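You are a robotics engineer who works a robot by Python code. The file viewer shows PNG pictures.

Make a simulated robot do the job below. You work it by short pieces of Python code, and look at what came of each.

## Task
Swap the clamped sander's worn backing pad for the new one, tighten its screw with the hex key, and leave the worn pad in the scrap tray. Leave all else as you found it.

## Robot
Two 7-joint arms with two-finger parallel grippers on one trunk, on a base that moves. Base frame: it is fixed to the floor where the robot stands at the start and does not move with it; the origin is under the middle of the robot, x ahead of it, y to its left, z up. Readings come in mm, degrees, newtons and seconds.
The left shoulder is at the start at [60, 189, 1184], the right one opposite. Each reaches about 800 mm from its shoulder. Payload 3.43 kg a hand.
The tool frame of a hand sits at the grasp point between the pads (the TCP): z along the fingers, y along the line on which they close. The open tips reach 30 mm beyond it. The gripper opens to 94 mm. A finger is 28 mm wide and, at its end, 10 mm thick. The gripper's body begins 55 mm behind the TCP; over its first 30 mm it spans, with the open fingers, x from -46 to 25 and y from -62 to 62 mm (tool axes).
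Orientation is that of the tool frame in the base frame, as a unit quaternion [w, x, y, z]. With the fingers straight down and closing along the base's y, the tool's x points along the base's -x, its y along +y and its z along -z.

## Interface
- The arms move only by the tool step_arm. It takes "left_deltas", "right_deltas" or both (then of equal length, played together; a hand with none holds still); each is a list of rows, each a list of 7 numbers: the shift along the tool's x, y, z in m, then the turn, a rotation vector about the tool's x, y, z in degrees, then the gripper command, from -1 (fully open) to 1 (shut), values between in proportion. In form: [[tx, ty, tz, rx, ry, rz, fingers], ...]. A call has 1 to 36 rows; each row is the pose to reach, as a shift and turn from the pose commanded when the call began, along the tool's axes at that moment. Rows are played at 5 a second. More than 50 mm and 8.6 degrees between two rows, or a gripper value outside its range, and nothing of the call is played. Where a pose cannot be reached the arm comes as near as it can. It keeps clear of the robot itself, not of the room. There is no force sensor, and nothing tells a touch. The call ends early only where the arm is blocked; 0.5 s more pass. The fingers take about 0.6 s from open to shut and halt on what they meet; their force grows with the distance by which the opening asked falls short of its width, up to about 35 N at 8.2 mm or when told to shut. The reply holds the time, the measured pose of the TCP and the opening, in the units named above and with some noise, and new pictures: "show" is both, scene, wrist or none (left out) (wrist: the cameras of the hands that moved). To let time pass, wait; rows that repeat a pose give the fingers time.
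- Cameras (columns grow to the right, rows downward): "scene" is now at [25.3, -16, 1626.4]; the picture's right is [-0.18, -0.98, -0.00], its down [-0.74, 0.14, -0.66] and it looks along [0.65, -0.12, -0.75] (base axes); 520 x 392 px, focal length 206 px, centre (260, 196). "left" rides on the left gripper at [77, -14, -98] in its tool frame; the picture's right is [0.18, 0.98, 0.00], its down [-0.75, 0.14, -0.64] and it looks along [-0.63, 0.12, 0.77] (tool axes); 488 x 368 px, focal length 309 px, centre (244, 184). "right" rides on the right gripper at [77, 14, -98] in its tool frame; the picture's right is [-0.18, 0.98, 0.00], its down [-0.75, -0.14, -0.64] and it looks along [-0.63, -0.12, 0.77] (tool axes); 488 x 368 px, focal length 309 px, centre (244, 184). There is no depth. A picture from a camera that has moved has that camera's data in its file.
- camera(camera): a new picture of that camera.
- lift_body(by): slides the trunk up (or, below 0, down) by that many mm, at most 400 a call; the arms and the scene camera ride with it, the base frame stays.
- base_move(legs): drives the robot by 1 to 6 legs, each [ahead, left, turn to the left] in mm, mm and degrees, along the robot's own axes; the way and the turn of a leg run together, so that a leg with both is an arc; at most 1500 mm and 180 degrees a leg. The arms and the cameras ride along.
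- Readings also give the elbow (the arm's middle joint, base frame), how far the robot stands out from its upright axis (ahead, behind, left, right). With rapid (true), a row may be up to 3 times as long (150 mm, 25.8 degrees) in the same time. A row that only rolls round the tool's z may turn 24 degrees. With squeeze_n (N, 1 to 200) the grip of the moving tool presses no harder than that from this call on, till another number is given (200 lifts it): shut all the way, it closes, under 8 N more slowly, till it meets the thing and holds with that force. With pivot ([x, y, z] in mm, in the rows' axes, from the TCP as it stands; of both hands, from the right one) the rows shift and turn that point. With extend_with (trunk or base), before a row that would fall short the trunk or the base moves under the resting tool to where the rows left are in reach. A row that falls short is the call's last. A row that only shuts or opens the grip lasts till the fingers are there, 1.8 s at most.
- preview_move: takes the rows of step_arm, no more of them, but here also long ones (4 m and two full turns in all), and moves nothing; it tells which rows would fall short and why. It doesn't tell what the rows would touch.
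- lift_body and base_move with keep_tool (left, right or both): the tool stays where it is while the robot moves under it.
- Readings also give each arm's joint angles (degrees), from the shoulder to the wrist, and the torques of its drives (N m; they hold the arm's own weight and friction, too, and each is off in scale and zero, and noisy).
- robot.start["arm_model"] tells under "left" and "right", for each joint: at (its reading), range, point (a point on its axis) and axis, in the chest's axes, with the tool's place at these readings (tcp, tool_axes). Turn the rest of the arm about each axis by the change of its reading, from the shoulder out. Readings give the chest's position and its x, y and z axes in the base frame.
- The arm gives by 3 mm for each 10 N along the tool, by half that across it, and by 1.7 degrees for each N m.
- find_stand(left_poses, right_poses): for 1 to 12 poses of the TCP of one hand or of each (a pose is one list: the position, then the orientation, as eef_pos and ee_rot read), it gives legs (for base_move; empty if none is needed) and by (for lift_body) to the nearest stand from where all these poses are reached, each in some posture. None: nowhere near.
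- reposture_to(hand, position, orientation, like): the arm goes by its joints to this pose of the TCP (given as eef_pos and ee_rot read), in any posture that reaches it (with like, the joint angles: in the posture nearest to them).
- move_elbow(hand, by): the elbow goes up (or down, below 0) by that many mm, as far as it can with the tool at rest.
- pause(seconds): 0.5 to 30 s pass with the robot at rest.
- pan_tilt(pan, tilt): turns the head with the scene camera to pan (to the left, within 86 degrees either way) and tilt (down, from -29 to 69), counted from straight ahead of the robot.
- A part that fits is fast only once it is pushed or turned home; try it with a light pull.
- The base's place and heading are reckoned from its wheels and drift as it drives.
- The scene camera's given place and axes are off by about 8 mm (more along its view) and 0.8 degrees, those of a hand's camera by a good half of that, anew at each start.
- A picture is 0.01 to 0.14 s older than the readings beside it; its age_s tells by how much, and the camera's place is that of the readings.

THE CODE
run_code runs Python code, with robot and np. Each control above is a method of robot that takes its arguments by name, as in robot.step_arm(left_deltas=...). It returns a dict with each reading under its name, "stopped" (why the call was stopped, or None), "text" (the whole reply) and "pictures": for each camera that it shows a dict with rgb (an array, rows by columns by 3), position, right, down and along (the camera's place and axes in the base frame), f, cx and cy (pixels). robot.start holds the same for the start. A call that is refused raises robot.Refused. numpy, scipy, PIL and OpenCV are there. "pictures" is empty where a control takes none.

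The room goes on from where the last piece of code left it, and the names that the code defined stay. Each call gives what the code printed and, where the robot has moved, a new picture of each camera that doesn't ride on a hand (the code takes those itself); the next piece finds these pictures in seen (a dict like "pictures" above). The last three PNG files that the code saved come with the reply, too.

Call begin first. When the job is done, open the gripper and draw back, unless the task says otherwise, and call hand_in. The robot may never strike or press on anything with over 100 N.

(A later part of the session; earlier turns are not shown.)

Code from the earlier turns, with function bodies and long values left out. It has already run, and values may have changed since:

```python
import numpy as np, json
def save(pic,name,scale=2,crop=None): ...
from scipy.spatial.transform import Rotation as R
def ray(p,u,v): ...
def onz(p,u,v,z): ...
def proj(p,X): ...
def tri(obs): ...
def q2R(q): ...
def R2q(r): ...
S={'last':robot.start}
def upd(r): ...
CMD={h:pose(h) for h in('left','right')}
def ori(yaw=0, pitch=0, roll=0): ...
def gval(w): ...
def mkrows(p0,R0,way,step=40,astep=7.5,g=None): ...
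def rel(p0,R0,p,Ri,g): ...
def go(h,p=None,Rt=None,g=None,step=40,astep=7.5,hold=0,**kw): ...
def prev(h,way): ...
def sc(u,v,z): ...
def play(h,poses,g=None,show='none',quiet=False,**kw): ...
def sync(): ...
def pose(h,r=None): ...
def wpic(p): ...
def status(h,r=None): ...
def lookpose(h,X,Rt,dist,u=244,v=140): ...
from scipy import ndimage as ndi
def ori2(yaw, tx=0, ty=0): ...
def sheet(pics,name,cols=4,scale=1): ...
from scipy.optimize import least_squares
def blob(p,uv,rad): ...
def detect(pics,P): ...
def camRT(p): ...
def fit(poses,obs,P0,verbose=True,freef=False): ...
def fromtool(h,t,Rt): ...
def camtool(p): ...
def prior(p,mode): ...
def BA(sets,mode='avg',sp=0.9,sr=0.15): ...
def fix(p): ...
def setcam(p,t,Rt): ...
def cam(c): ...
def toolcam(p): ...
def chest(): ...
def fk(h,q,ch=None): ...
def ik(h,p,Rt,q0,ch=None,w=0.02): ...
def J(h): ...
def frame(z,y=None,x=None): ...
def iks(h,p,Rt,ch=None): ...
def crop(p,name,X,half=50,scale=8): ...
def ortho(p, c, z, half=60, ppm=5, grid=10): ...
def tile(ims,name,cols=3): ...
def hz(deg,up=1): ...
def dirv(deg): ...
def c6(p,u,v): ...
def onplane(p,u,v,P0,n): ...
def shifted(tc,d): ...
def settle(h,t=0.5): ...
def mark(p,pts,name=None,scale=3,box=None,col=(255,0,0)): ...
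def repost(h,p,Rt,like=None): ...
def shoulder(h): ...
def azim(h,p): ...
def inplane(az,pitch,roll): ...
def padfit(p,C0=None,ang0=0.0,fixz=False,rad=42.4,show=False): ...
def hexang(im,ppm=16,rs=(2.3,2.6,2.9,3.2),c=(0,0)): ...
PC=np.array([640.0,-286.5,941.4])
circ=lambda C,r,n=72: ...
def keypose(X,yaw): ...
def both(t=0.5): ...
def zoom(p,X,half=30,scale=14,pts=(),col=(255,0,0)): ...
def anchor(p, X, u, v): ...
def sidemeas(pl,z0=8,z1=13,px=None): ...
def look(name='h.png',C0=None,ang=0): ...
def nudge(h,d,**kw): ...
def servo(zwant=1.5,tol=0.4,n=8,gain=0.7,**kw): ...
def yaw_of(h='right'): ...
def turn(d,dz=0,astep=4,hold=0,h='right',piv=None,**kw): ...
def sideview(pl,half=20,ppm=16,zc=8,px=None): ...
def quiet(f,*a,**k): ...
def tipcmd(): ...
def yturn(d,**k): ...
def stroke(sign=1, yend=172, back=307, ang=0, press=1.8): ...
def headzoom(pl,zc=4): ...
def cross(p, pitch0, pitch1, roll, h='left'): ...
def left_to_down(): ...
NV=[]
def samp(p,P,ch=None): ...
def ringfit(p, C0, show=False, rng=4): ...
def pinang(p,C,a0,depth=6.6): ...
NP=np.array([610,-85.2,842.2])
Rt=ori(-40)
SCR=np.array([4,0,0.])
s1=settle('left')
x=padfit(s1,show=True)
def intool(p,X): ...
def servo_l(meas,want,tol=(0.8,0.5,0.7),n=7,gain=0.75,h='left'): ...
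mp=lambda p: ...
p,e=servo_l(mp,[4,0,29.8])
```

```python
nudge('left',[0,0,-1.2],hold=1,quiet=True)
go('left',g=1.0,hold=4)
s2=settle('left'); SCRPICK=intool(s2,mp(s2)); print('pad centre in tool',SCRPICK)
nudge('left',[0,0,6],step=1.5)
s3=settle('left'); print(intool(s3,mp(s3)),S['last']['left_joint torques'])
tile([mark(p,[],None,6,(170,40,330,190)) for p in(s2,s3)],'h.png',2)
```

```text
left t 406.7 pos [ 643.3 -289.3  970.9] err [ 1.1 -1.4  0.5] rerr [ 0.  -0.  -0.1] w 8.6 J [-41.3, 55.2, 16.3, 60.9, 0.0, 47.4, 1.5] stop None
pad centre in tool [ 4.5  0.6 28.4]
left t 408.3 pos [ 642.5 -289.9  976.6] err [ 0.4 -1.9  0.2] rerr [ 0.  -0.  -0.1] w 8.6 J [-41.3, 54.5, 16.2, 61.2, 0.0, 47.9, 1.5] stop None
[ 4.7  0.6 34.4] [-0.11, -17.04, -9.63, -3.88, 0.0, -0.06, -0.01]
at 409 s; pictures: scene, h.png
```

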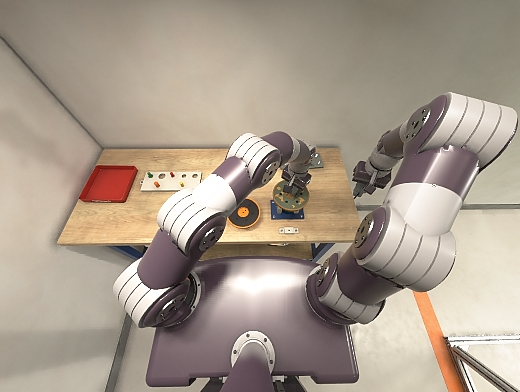

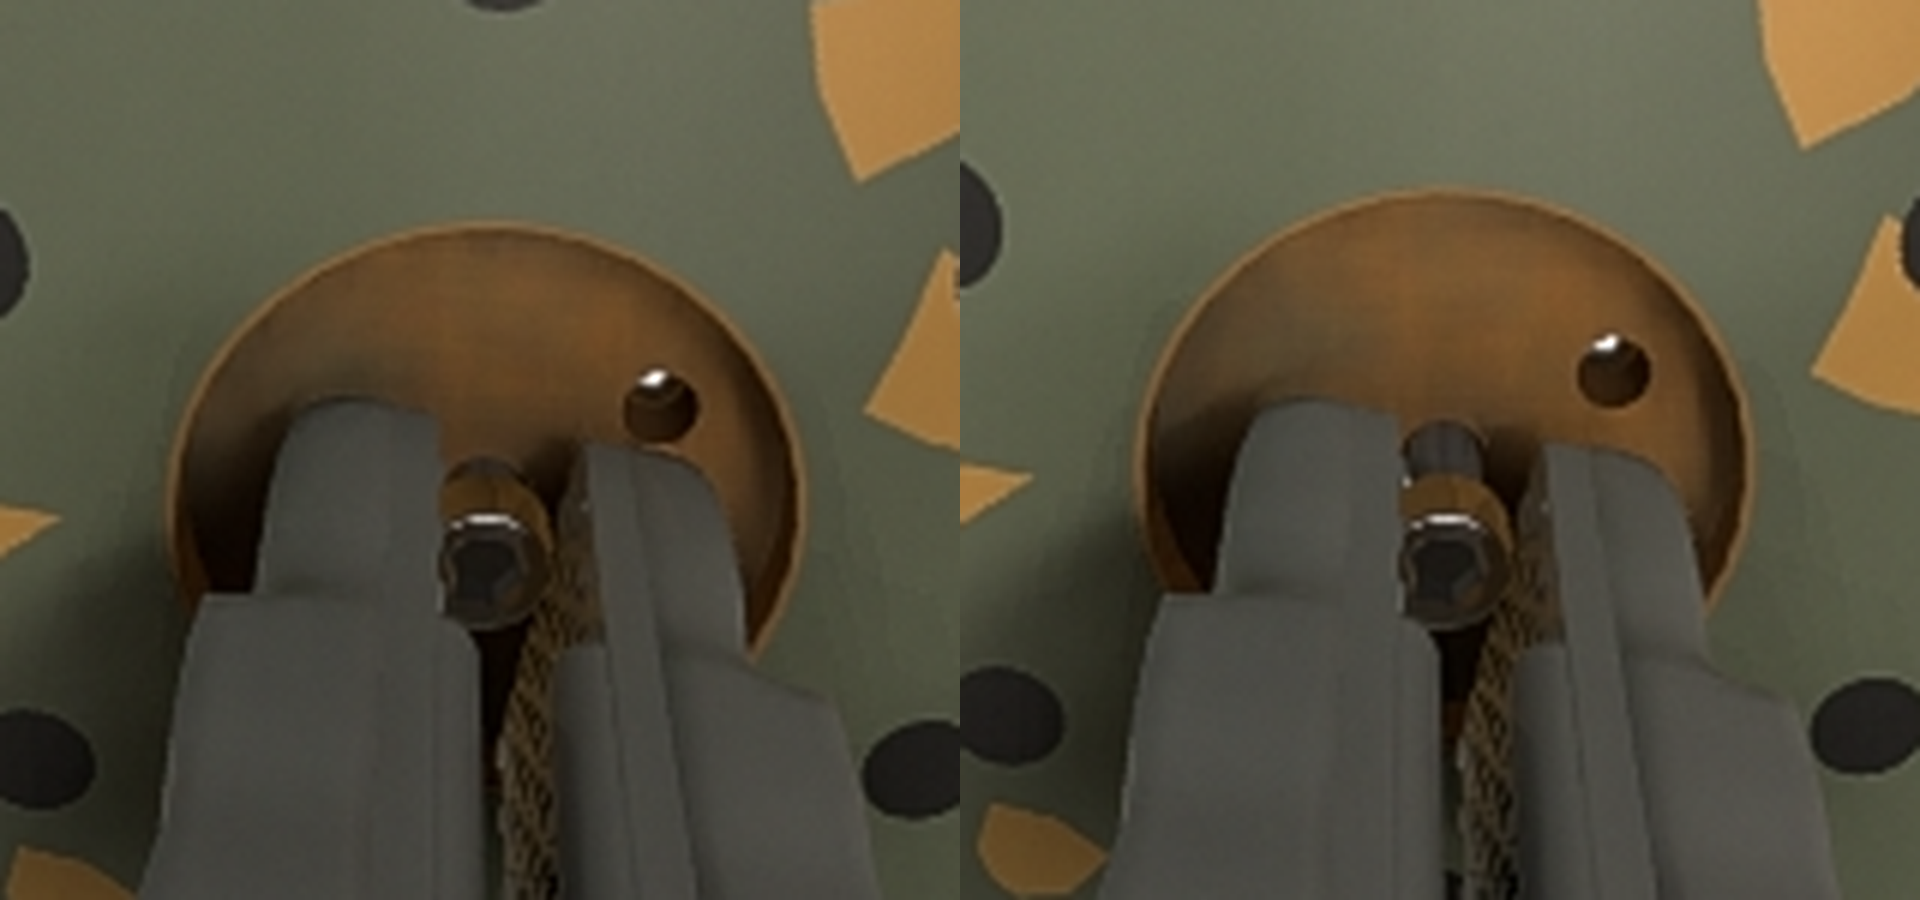

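```python
ss=[]
for dz in (7,6,20):
    nudge('left',[0,0,dz],step=2,quiet=True); p=settle('left'); ss.append(p); print(intool(p,mp(p)),S['last']['left_grip_width'])
tc=toolcam(p)
tile([mark(toolcam(p),[[4.6,0.6,z] for z in(24.2,30.2,40,45,50,55)],None,8,(205,60,285,160)) for p in ss],'h.png',3)
```

```text
[ 3.7  0.5 40.7] 8.6
[ 3.6  0.2 47.1] 8.6
[ 3.5  0.8 66.7] 8.6
at 415 s; pictures: scene, h.png
```

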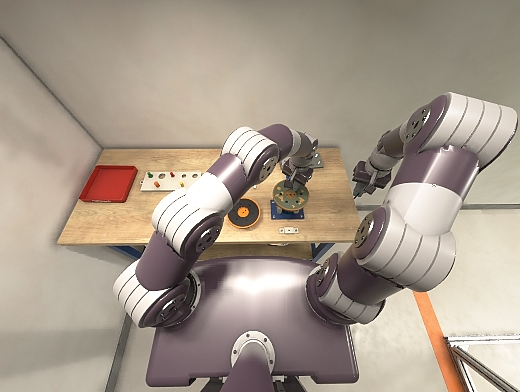

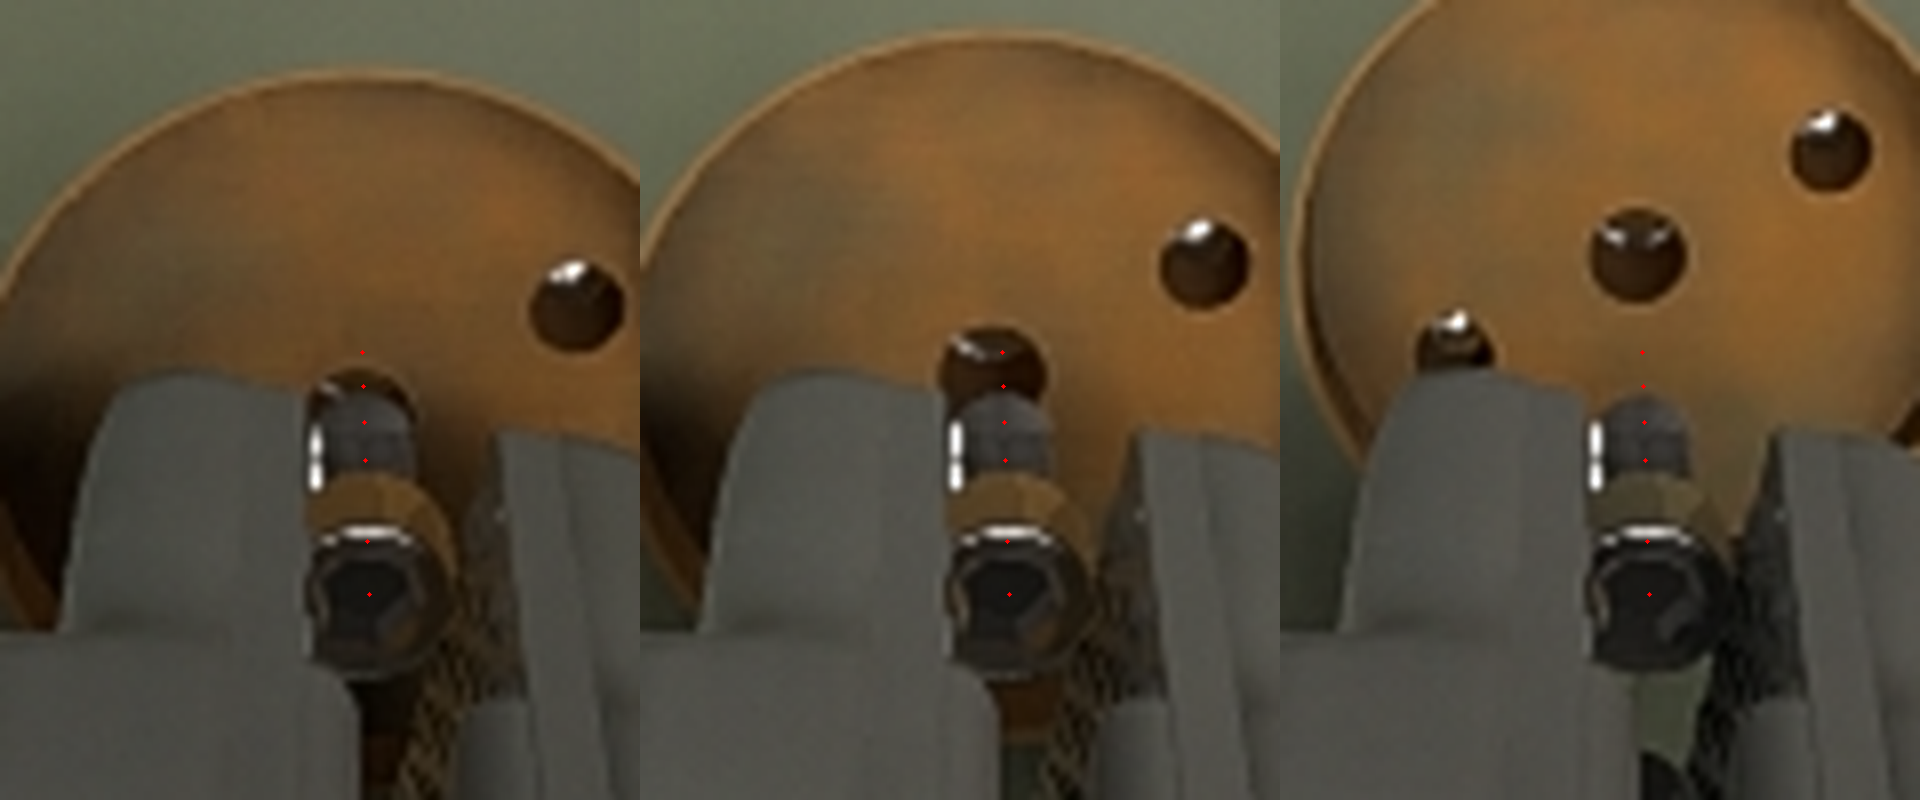

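```python
go('left',[615,-140,1020],ori(-30),quiet=True)
go('left',NP+[0,0,60]-ori(-30).apply([4.6,0.6,0]),ori(-30),step=25)
def mn(p):
    C=ringfit(p,NP,rng=5); return C
p,e=servo_l(mn,[4.6,0.6,44],tol=(1.2,1,1.5))
p,e=servo_l(mn,[4.6,0.6,39.3],tol=(0.35,0.35,1.0),n=10,gain=0.6)
ringfit(p,NP,True)
tile([mark(toolcam(p),[[4.6,0.6,z] for z in(24.2,44)]+[intool(p,mn(p))+[0,0,6.6]],None,10,(205,60,285,160)),mark(p,[],None,2)],'h.png',2)
```

```text
left t 417.7 pos [613.9 -89.1 901.5] err [ 0.2 -1.1 -0.7] rerr [-0.  -0.1 -0.2] w 8.6 J [-21.6, 40.9, 34.2, 86.8, -0.2, 17.9, -8.1] stop None
  err [1.3, -0.07, 14.73]
  err [0.31, 1.31, 1.09]
  err [0.24, 0.45, 0.82]
  err [0.23, 0.49, 5.57]
  err [-0.7, -1.02, 0.16]
  err [-0.58, -0.34, -0.45]
  err [-0.24, 0.45, -1.26]
  err [-0.48, 0.27, 0.15]
  err [0.24, -0.33, 0.35]
ring [608.96, -85.2, 842.46] 87 res [0.01, -0.01] 0.06
at 427 s; pictures: scene, h.png
```

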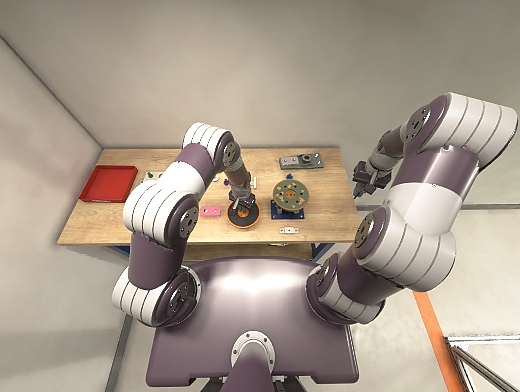

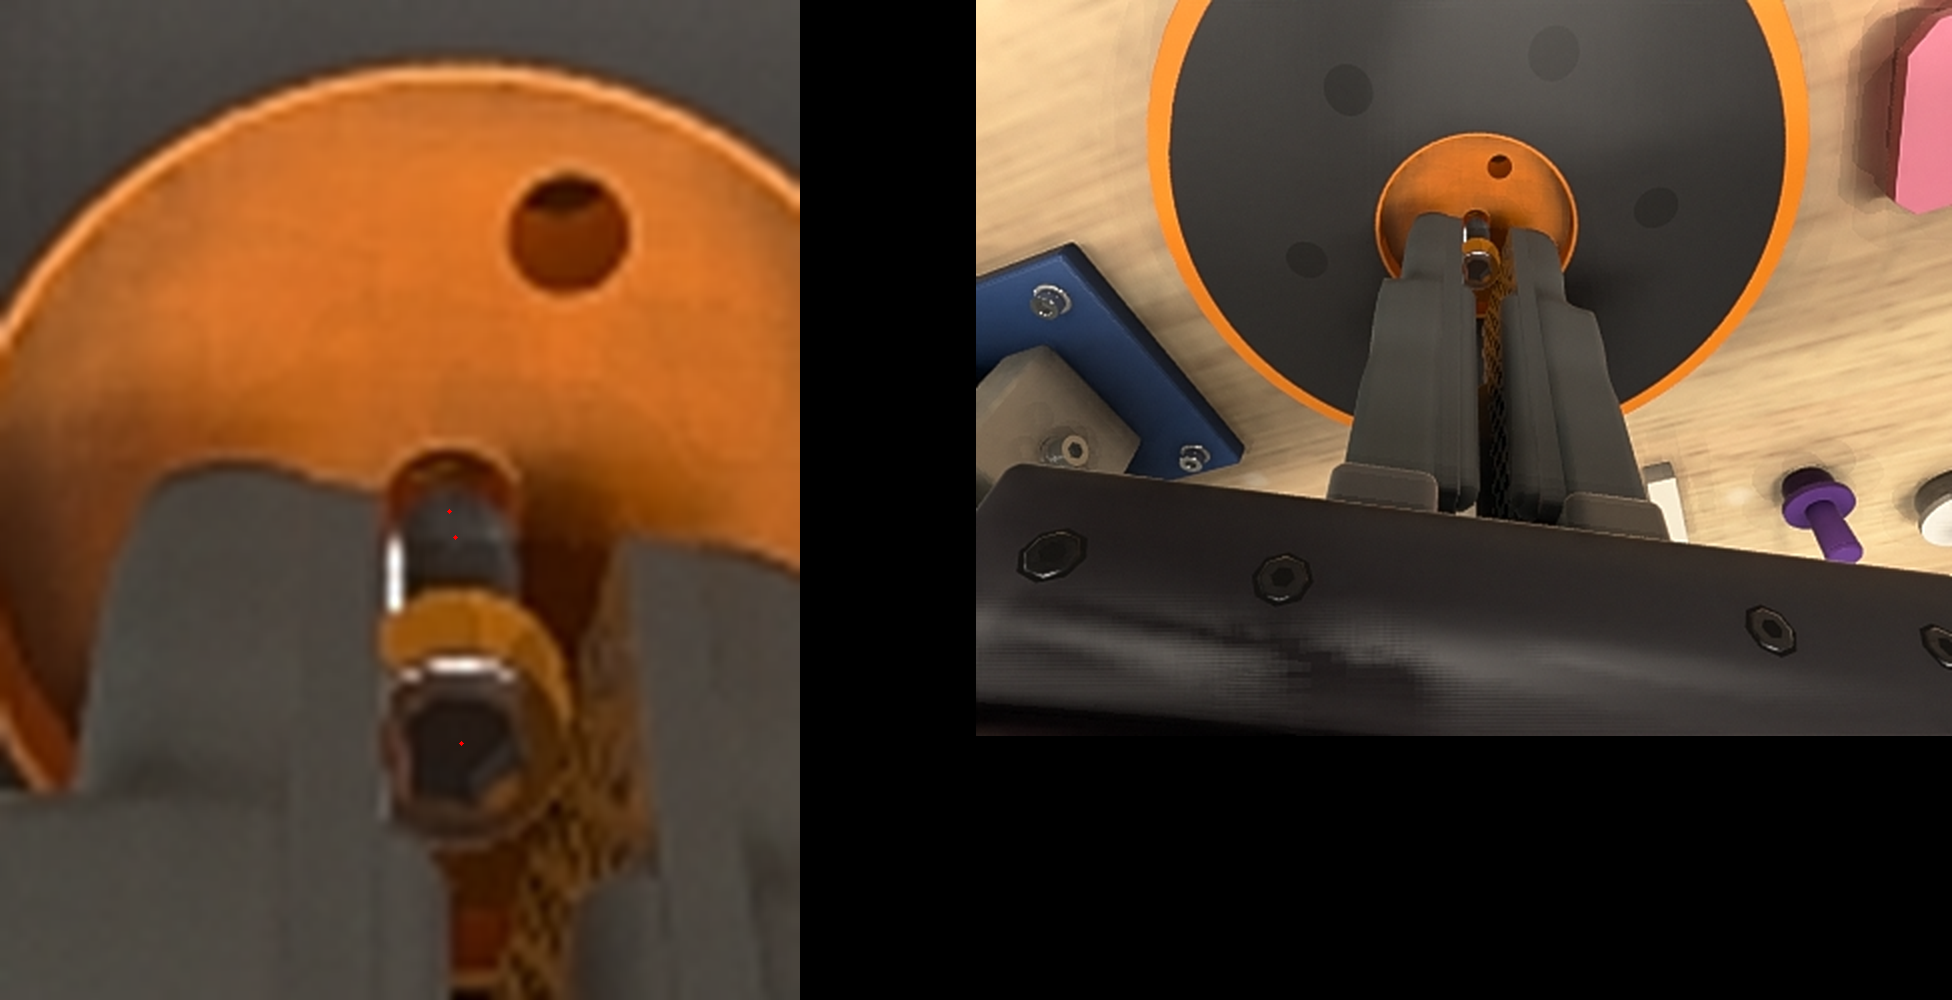

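```python
ss=[]
for dz in (-5,-4):
    nudge('left',[0,0,dz],step=1.2,quiet=True); p=settle('left'); ss.append(p); print(intool(p,mn(p)),mn(p),S['last']['left_joint torques']); status('left')
    if abs(intool(p,mn(p))[2]-37.4)<1: break
tile([mark(toolcam(p),[[4.6,0.6,z] for z in(24.2,44)]+[intool(p,mn(p))+[0,0,6.6]],None,10,(205,60,285,160)) for p in ss],'h.png',2)
```

```text
[ 5.1  0.1 33.8] [608.9 -85.7 843.2] [-0.17, -14.13, -7.6, -1.96, 0.1, -0.13, -0.07]
left t 428.9 pos [612.9 -87.6 876.2] err [-0.9 -0.8 -0.7] rerr [-0.  -0.1 -0.2] w 8.6 J [-21.5, 45.0, 34.8, 84.0, -0.2, 16.0, -8.2] stop None
[ 4.4 -0.8 29.4] [609.1 -85.4 843.9] [-0.02, -13.88, -7.5, -1.91, 0.0, -0.04, -0.01]
left t 430.5 pos [613.3 -86.5 872.5] err [-0.4  0.4 -0.4] rerr [-0.  -0.1 -0.2] w 8.6 J [-21.3, 45.6, 34.9, 83.6, -0.2, 15.6, -8.4] stop None
at 431 s; pictures: scene, h.png
```

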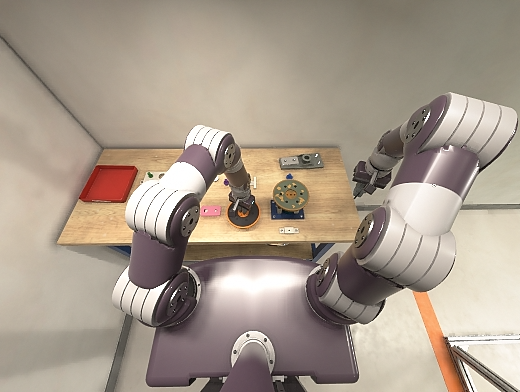

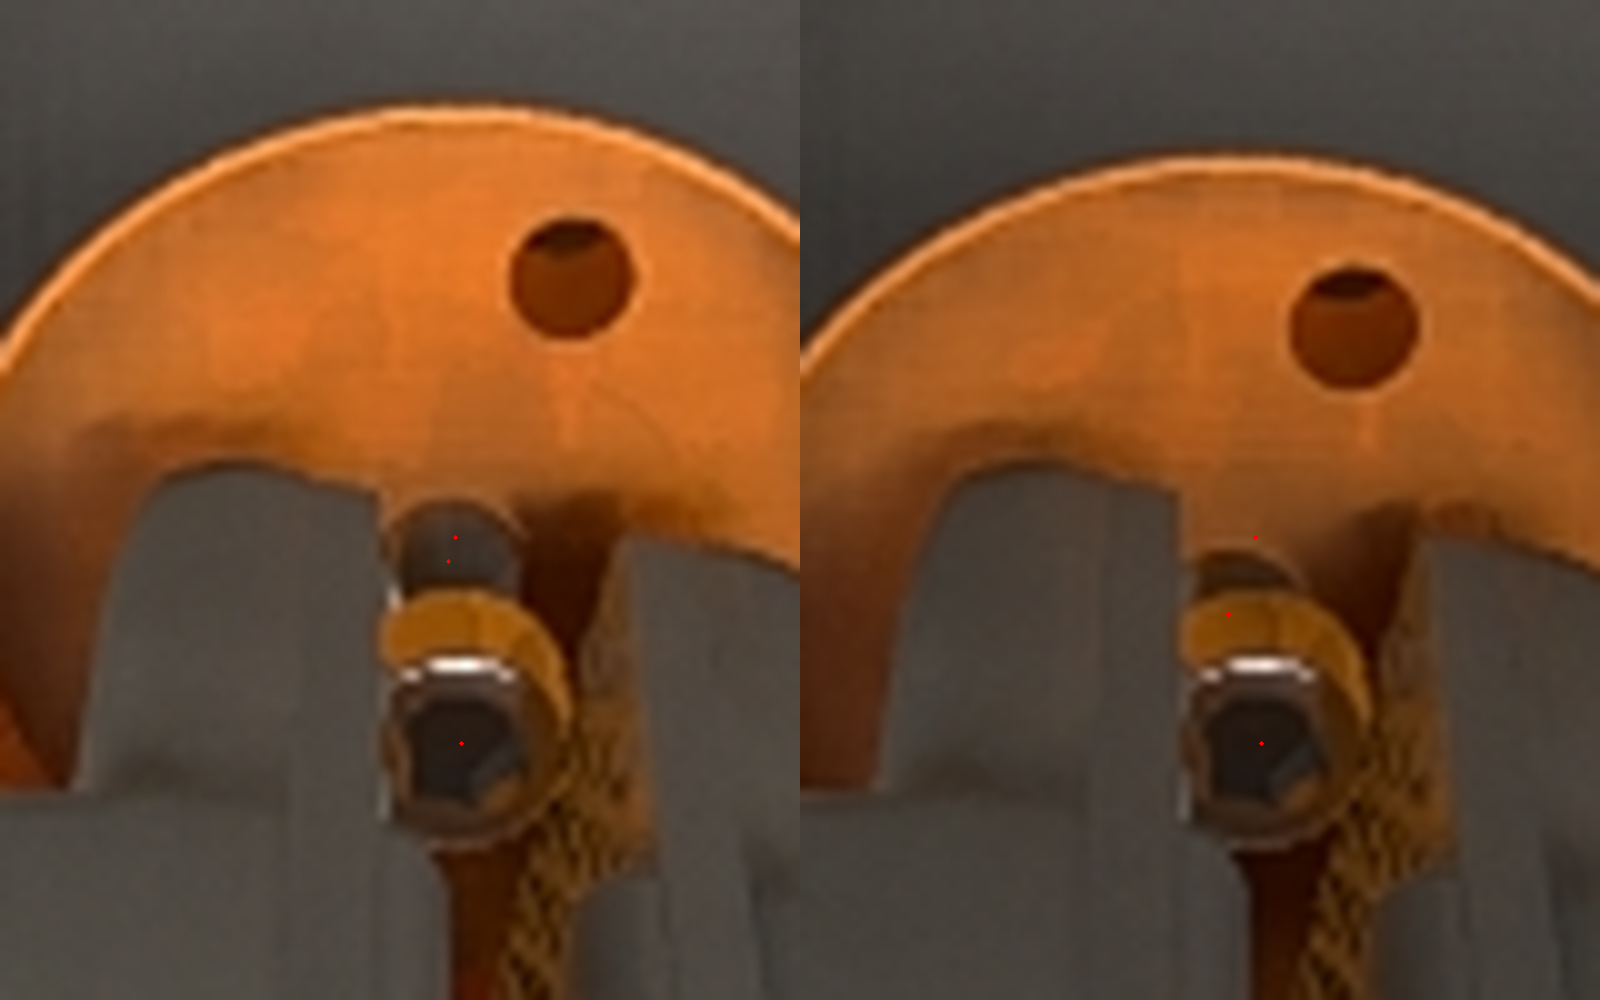

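```python
go('left',g=gval(15),hold=3,quiet=True)
nudge('left',[0,0,40],step=8,quiet=True)
p=settle('left'); C=ringfit(p,NP,True); print(pinang(p,C,-40))
a=mark(p,[C,C-[0,0,0.8],C+[0,0,4]],None,6,(170,20,330,170))
go('left',[620,60,1030],ori(10),g=-1,quiet=True)
way=[([620,300,1030],ori2(40,15,15))]
prev('left',way); go('left',*way[0])
t1=settle('left')
tile([a,mark(t1,[],None,2)],'h.png',2)
```

```text
ring [609.79, -85.71, 842.87] 98 res [0.11, -0.05] 0.1
(np.float64(-38.97956510628861), np.float64(30.10258919924133), array([610. , -85.4, 836.3]))
every row is in reach
left t 437.1 pos [ 620.   300.8 1030. ] err [ 0.   0.8 -0. ] rerr [-0.4 -0.2 -0.3] w 93.7 J [32.5, 18.3, 37.2, 94.4, -23.2, 10.3, 29.6] stop None
at 438 s; pictures: scene, h.png
```

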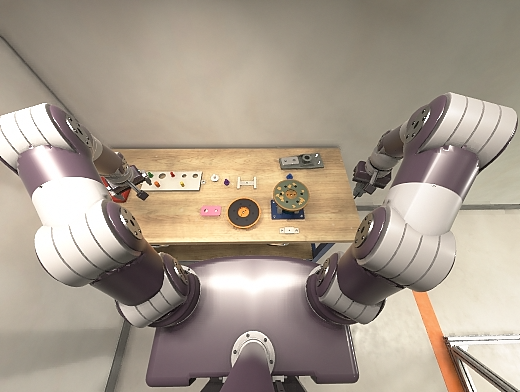

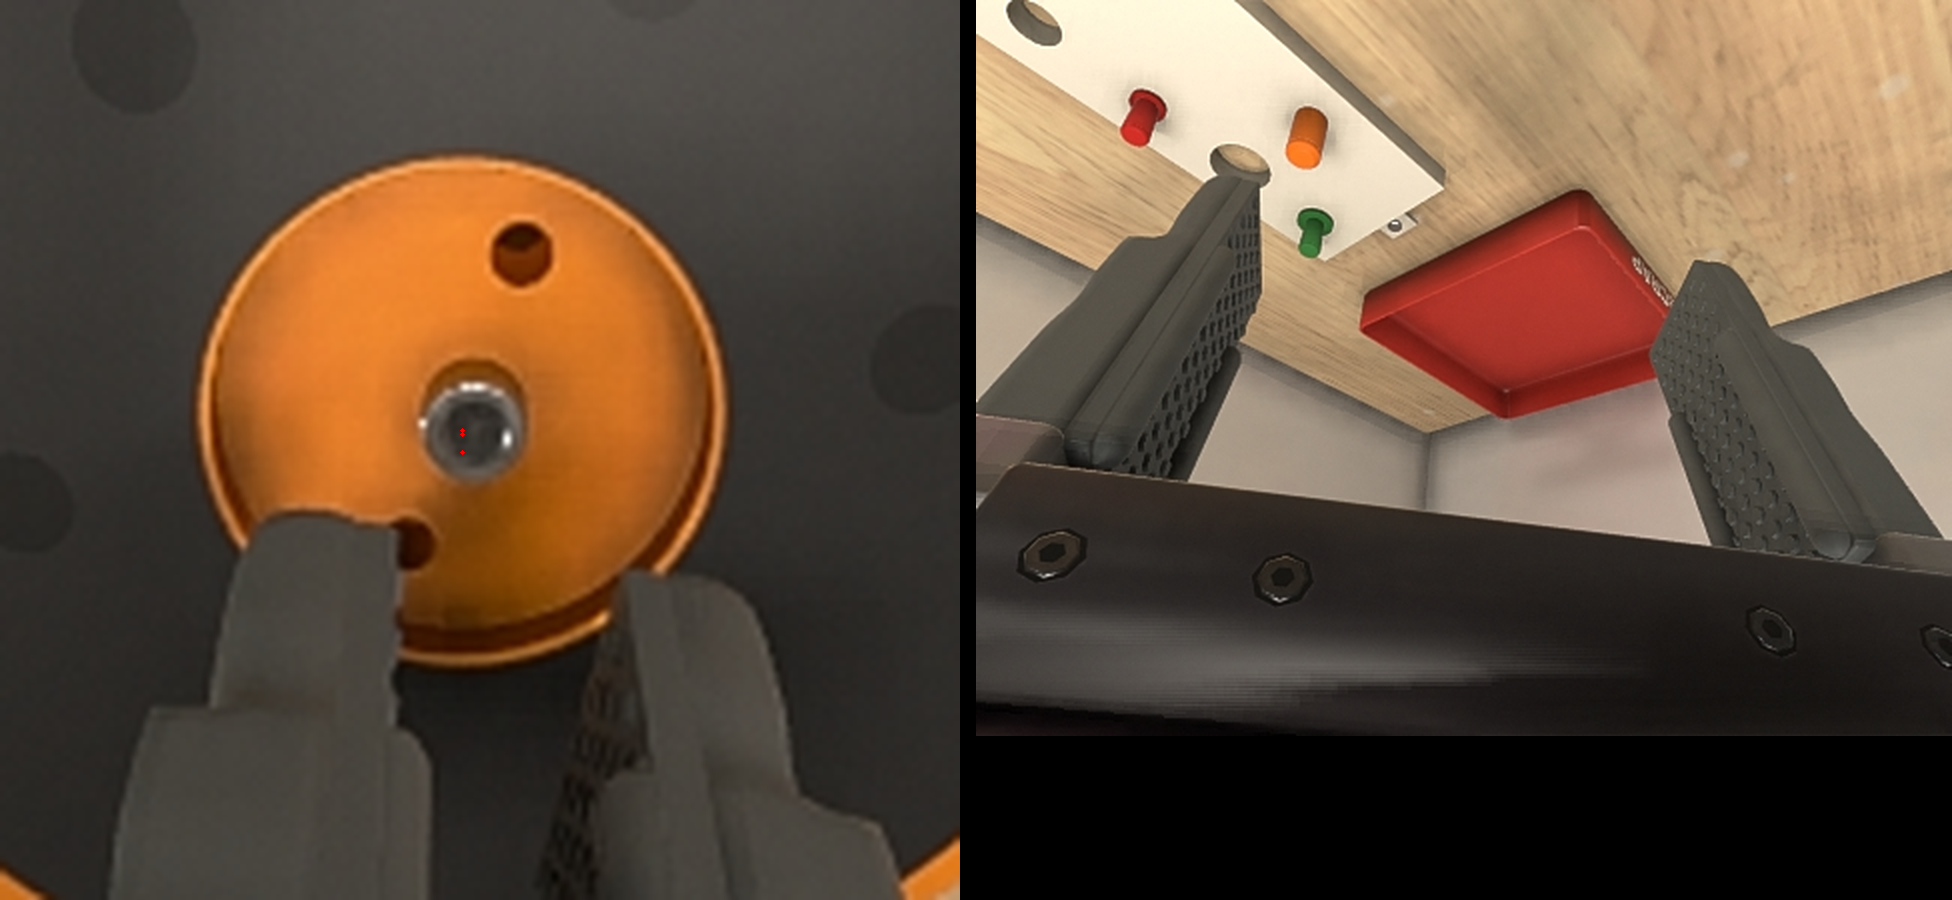

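```python
way=[([640,420,1020],ori2(15,5,5))]
r=prev('left',way)
if 'every row' in r['text']: go('left',*way[0])
t2=settle('left')
tile([mark(t1,[],None,2),mark(t2,[],None,2)],'h.png',2)
```

```text
every row is in reach
left t 439.4 pos [ 639.2  422.3 1019.7] err [-0.8  2.3 -0.3] rerr [-0.3 -0.1 -0. ] w 93.7 J [44.0, 49.5, 12.3, 68.9, 0.1, 42.4, -28.8] stop None
at 440 s; pictures: scene, h.png
```

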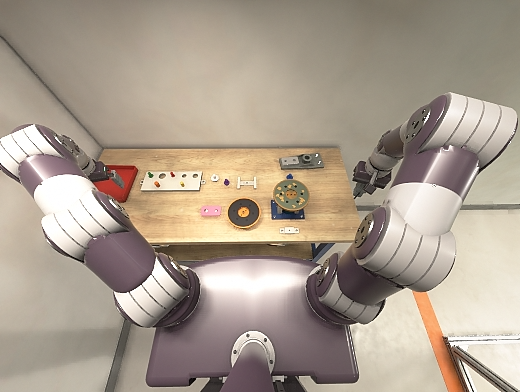

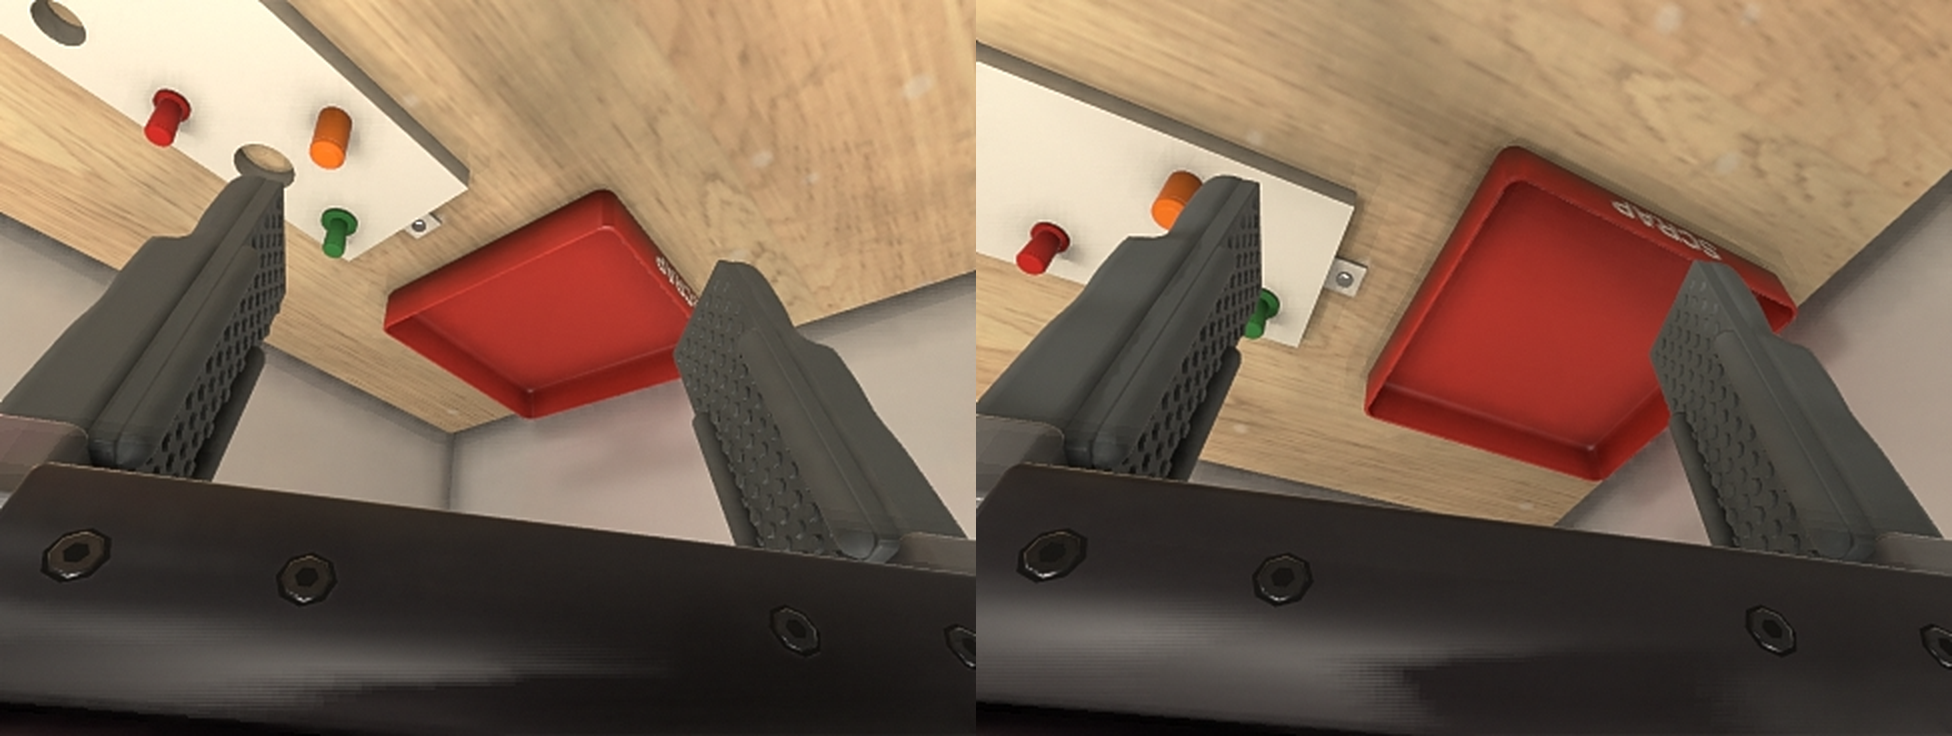

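```python
for n,a,b in [('near right top',(606,226),(1517,181)),('far right top',(384,329),(1366,410)),('far left top',(529,418),(1598,481)),('far left floor',(529,392),(1590,447)),('near right bot',(602,190),(1512,147)),('green',(335,248),(1254,329)),('orange',(328,152),(1170,213)),('plate corner',(469,185),(1355,207))]:
    print(n,*tri([(t1,a[0]/2,a[1]/2),(t2,(b[0]-976)/2,b[1]/2)]))
print('near left top',onz(t2,(1797-976)/2,313/2,835),'wall',onz(t2,(1900-976)/2,215/2,800),onz(t1,900/2,296/2,800),onz(t1,452/2,433/2,800))
```

```text
near right top [690.2 480.3 828. ] [0.4, 0.4]
far right top [877.3 467.9 836.2] [1.1, 1.1]
far left top [886.4 663.5 834.6] [0.2, 0.2]
far left floor [879.8 656.  809.8] [1.3, 1.3]
near right bot [689.1 478.8 798.5] [1.9, 1.9]
green [830.  384.4 838.8] [0.1, 0.1]
orange [766.9 332.2 843.5] [0.1, 0.1]
plate corner [745.6 414.3 813.2] [0.4, 0.4]
near left top [691.7 670.6 835. ] wall [627.5 704.2 800. ] [568.9 708.1 800. ] [1030.8  703.9  800. ]
at 440 s; pictures: none, as the robot has not moved
```

```python
go('left',[620,200,1030],ori(10),quiet=True); go('left',[620,-100,1030],ori(-20),g=gval(66),quiet=True)
Rt=ori(-30); G=np.array([0,-46.6,0])
go('left',PC+[0,0,65]-Rt.apply(G),Rt)
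p,e=servo_l(mp,[0,-46.6,40],tol=(1.2,1,2))
tile([mark(p,[mp(p)],None,3)],'h.png',1)
```

```text
left t 445.7 pos [ 661.2 -246.2 1005.4] err [-2.1 -0.1 -1. ] rerr [0.2 0.4 0. ] w 65.5 J [-36.2, 50.7, 13.8, 68.2, 0.2, 47.5, 6.3] stop None
  err [-0.16, 1.41, 22.74]
  err [0.44, -1.19, 1.28]
  err [-0.43, -0.71, 0.35]
at 449 s; pictures: scene, h.png
```

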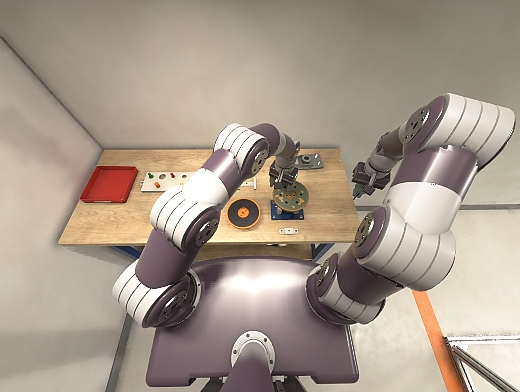

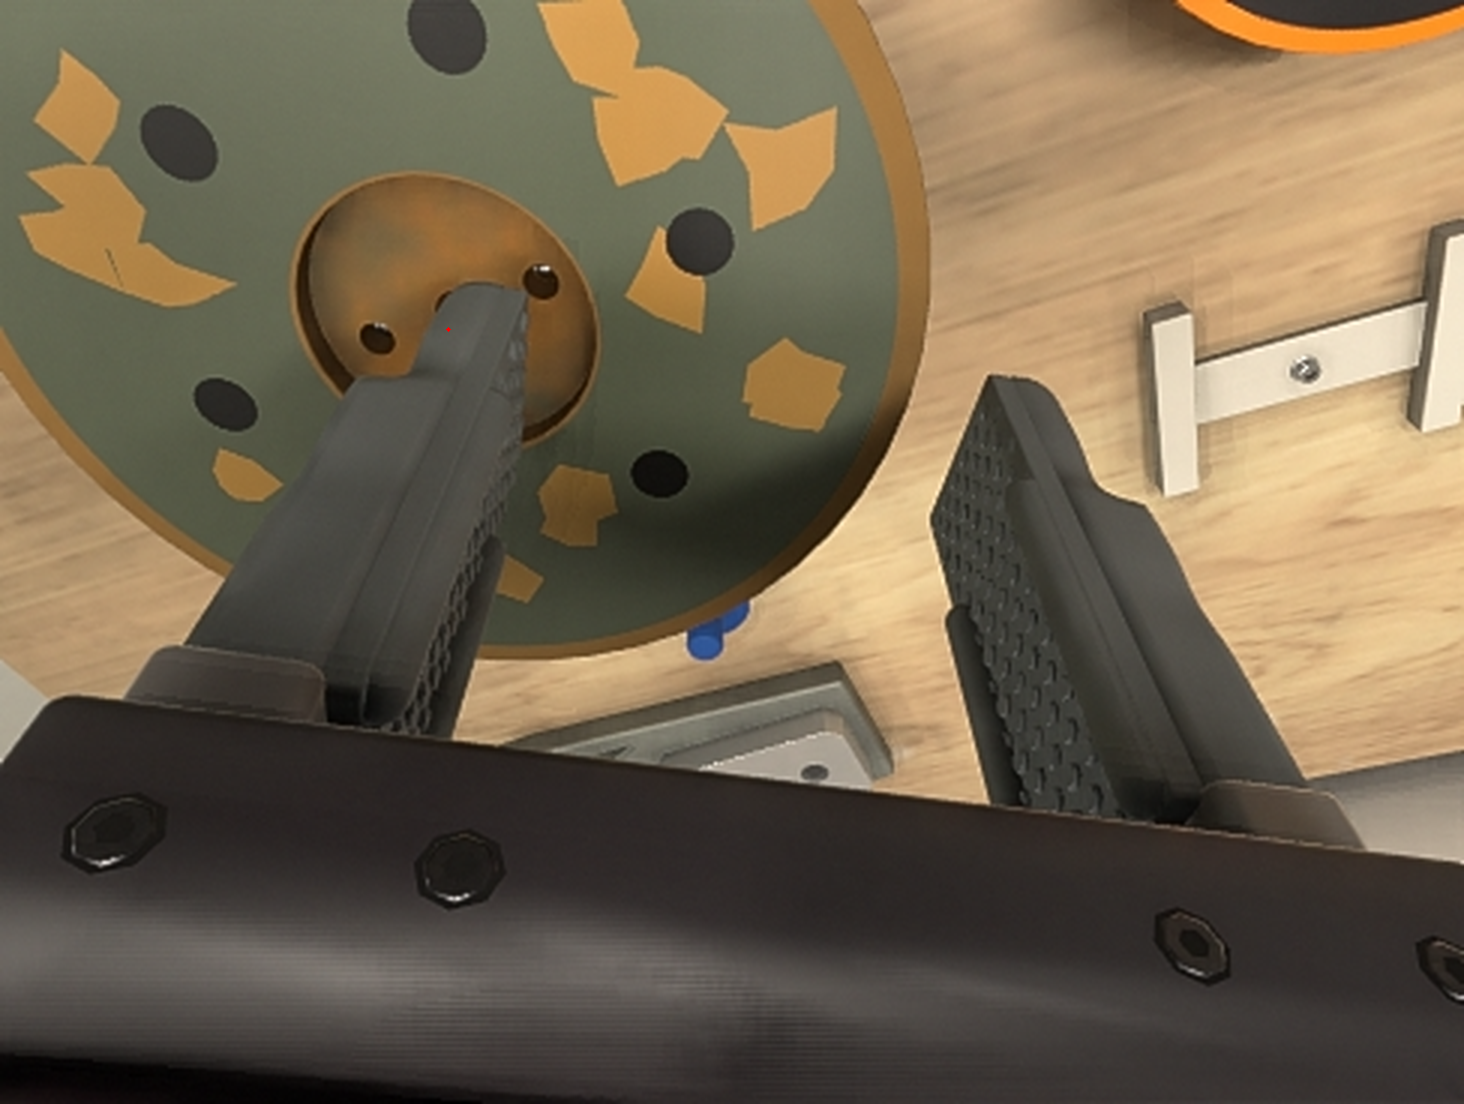

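```python
p,e=servo_l(mp,[0,-46.6,23.5],tol=(1.0,0.8,0.8),n=4); status('left'); print(S['last']['left_joint torques'])
go('left',g=1.0,hold=4)
w1=settle('left'); print('in tool',intool(w1,mp(w1)))
nudge('left',[0,0,14],step=2)
w2=settle('left'); x=padfit(w2,PC+[0,0,14],show=True); print('in tool',intool(w2,x[:3]),S['last']['left_joint torques'])
tile([mark(w1,[],None,2),mark(w2,[],None,2)],'h.png',2)
```

```text
err [-0.45, -0.74, 16.83]
  err [1.3, -0.23, 0.66]
  err [0.51, 0.26, -0.35]
left t 451.7 pos [ 661.9 -245.7  965.4] err [-0.5  0.6  0. ] rerr [-0.2  0.1  0. ] w 65.5 J [-36.1, 55.1, 15.0, 66.1, 0.2, 43.6, 6.2] stop None
[-0.02, -16.74, -9.28, -3.77, 0.01, -0.06, -0.02]
left t 453.1 pos [ 662.  -245.7  965.4] err [-0.4  0.6  0. ] rerr [-0.   0.3  0. ] w 55.4 J [-36.1, 55.3, 14.9, 65.8, 0.1, 44.0, 6.2] stop None
in tool [  0.4 -46.8  23.1]
left t 455.6 pos [ 662.1 -247.   978.8] err [-0.3 -0.6 -0.6] rerr [0.1 0.2 0. ] w 55.4 J [-36.2, 53.5, 14.7, 66.8, 0.0, 45.1, 6.5] stop None
pad [ 637.9 -287.3  957.    -0.1] n 4 maxres 0.09
in tool [  0.3 -46.8  23.1] [-0.03, -17.44, -9.82, -4.18, 0.05, -0.08, -0.01]
at 456 s; pictures: scene, h.png
```

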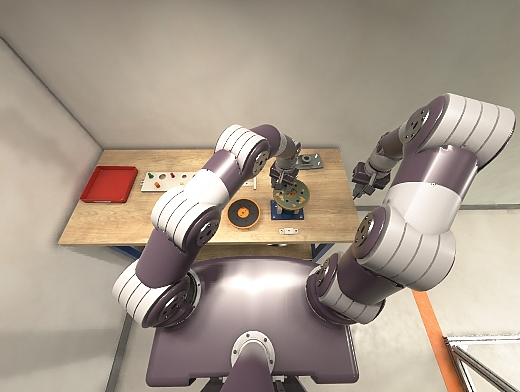

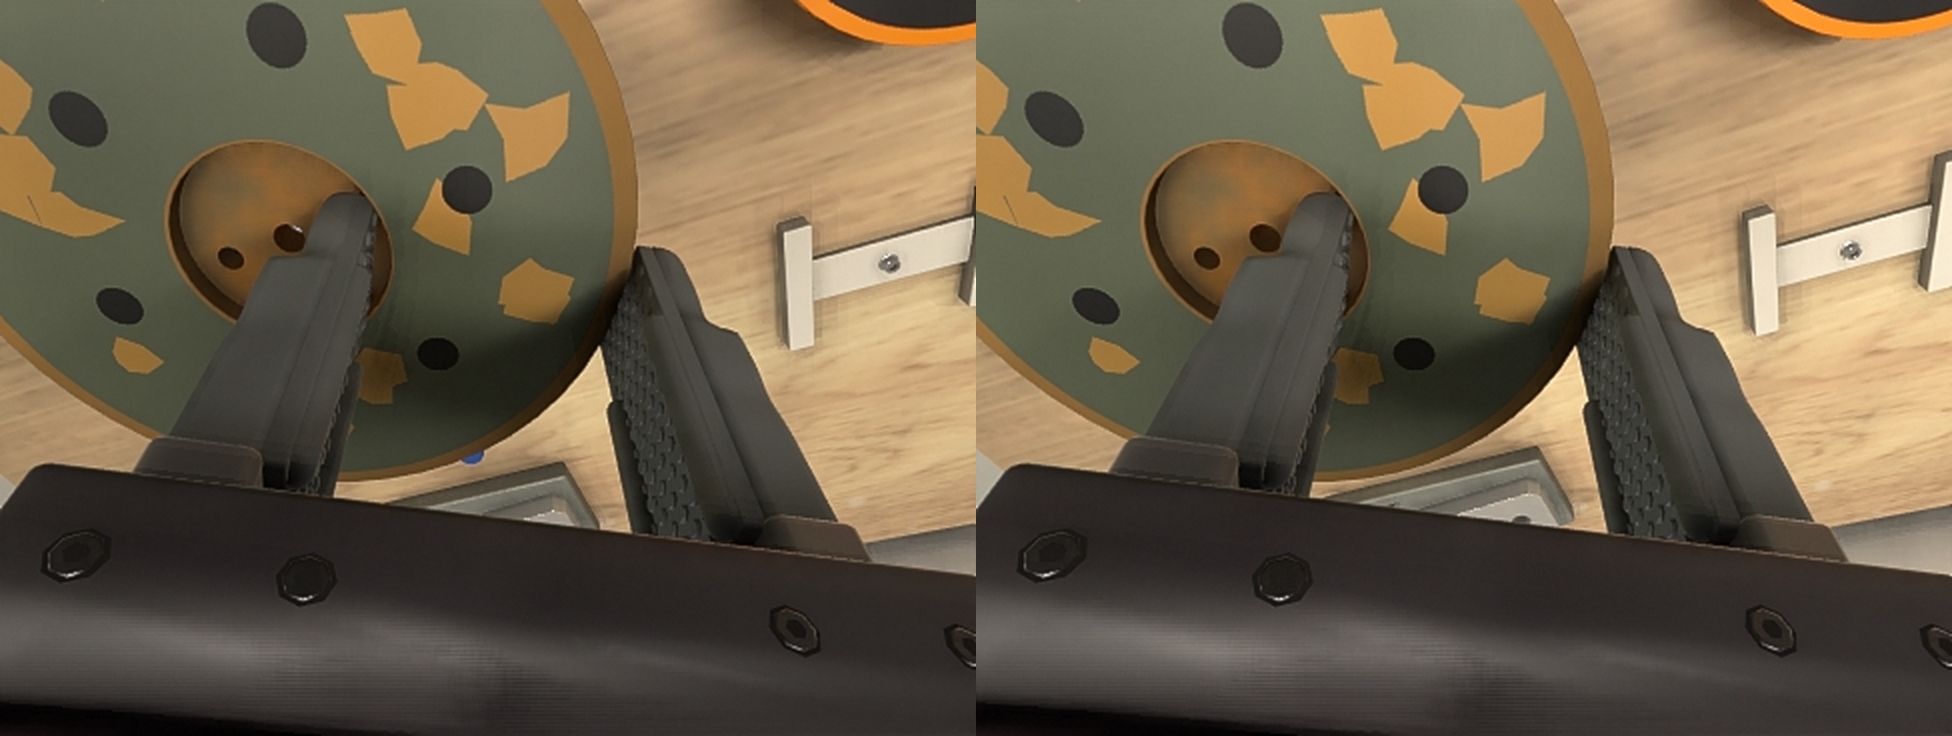

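```python
nudge('left',[0,0,25],step=8,quiet=True)
go('left',[640,-60,1000],ori(0),step=25,astep=5,quiet=True); go('left',[640,120,990],ori(70),step=25,astep=5,quiet=True); go('left',[640,170,980],ori(135),step=25,astep=5)
def drive(legs):
    old={h:(CMD[h],pose(h)) for h in CMD}
    r=upd(robot.base_move(legs=legs)); print('base',r['stopped'],r['robot x, y, heading'],chest()[0])
    for h in CMD:
        p,Rr=pose(h); dR=Rr*old[h][1][1].inv(); a=dR.as_rotvec()[2]
        CMD[h]=(p,R.from_euler('z',a)*old[h][0][1])
    return r
BASE0=S['last']['robot x, y, heading']; print(BASE0)
r=drive([[0,330,0]])
t3=settle('left'); print(intool(t3,padfit(t3,t3['T'][0]+t3['T'][1].apply([0,-46.6,23.1]),165,show=True)[:3]))
TRAY=np.array([[687,477,833],[880,467,833],[886,664,833],[692,671,833.]])
tile([mark(t3,TRAY,None,2)],'h.png',1)
```

```text
left t 466.0 pos [639.1 168.8 980. ] err [-0.9 -1.2 -0. ] rerr [0.1 0.1 0.1] w 0.2 J [17.1, 33.7, 27.4, 91.2, 0.1, 27.7, 118.2] stop None
[220.7, -83.6, 12.9]
base None [146.2, 235.0, 12.7] [ 195.8  194.  1229.9]
Traceback (most recent call last):
  File "code70", line 13, in <module>
    t3=settle('left'); print(intool(t3,padfit(t3,t3['T'][0]+t3['T'][1].apply([0,-46.6,23.1]),165,show=True)[:3]))
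                                       ~~~~~~~~~~~~~~~~~~~~~~~~~~~~~~~~~~~~~~~~~~~~~~~~~~~~~~~~~~~~~~~~~~~~^^^^
TypeError: 'NoneType' object is not subscriptable
at 469 s; pictures: scene
```

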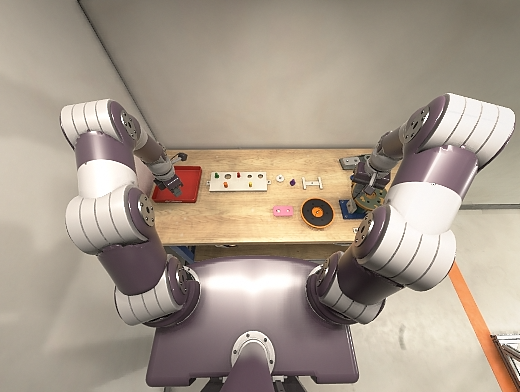

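```python
ps=cam('scene'); save(ps,'s.png',8,(260,140,420,260))
pr_=cam('right'); save(pr_,'r.png',2.5)
status('left');status('right')
```

```text
left t 468.9 pos [641.1 497.7 980. ] err [ 0.1  1.1 -1.7] rerr [0.1 0.1 0.1] w 0.2 J [17.1, 33.7, 27.4, 91.2, 0.1, 27.7, 118.1] stop None
right t 468.9 pos [ 575.8 -170.7 1071.2] err [0.2 0.8 1.4] rerr [-0.1  0.1  0.3] w 4.3 J [28.2, 12.6, 34.4, 95.1, -0.1, 38.1, -8.5] stop None
at 469 s; pictures: s.png, r.png
```

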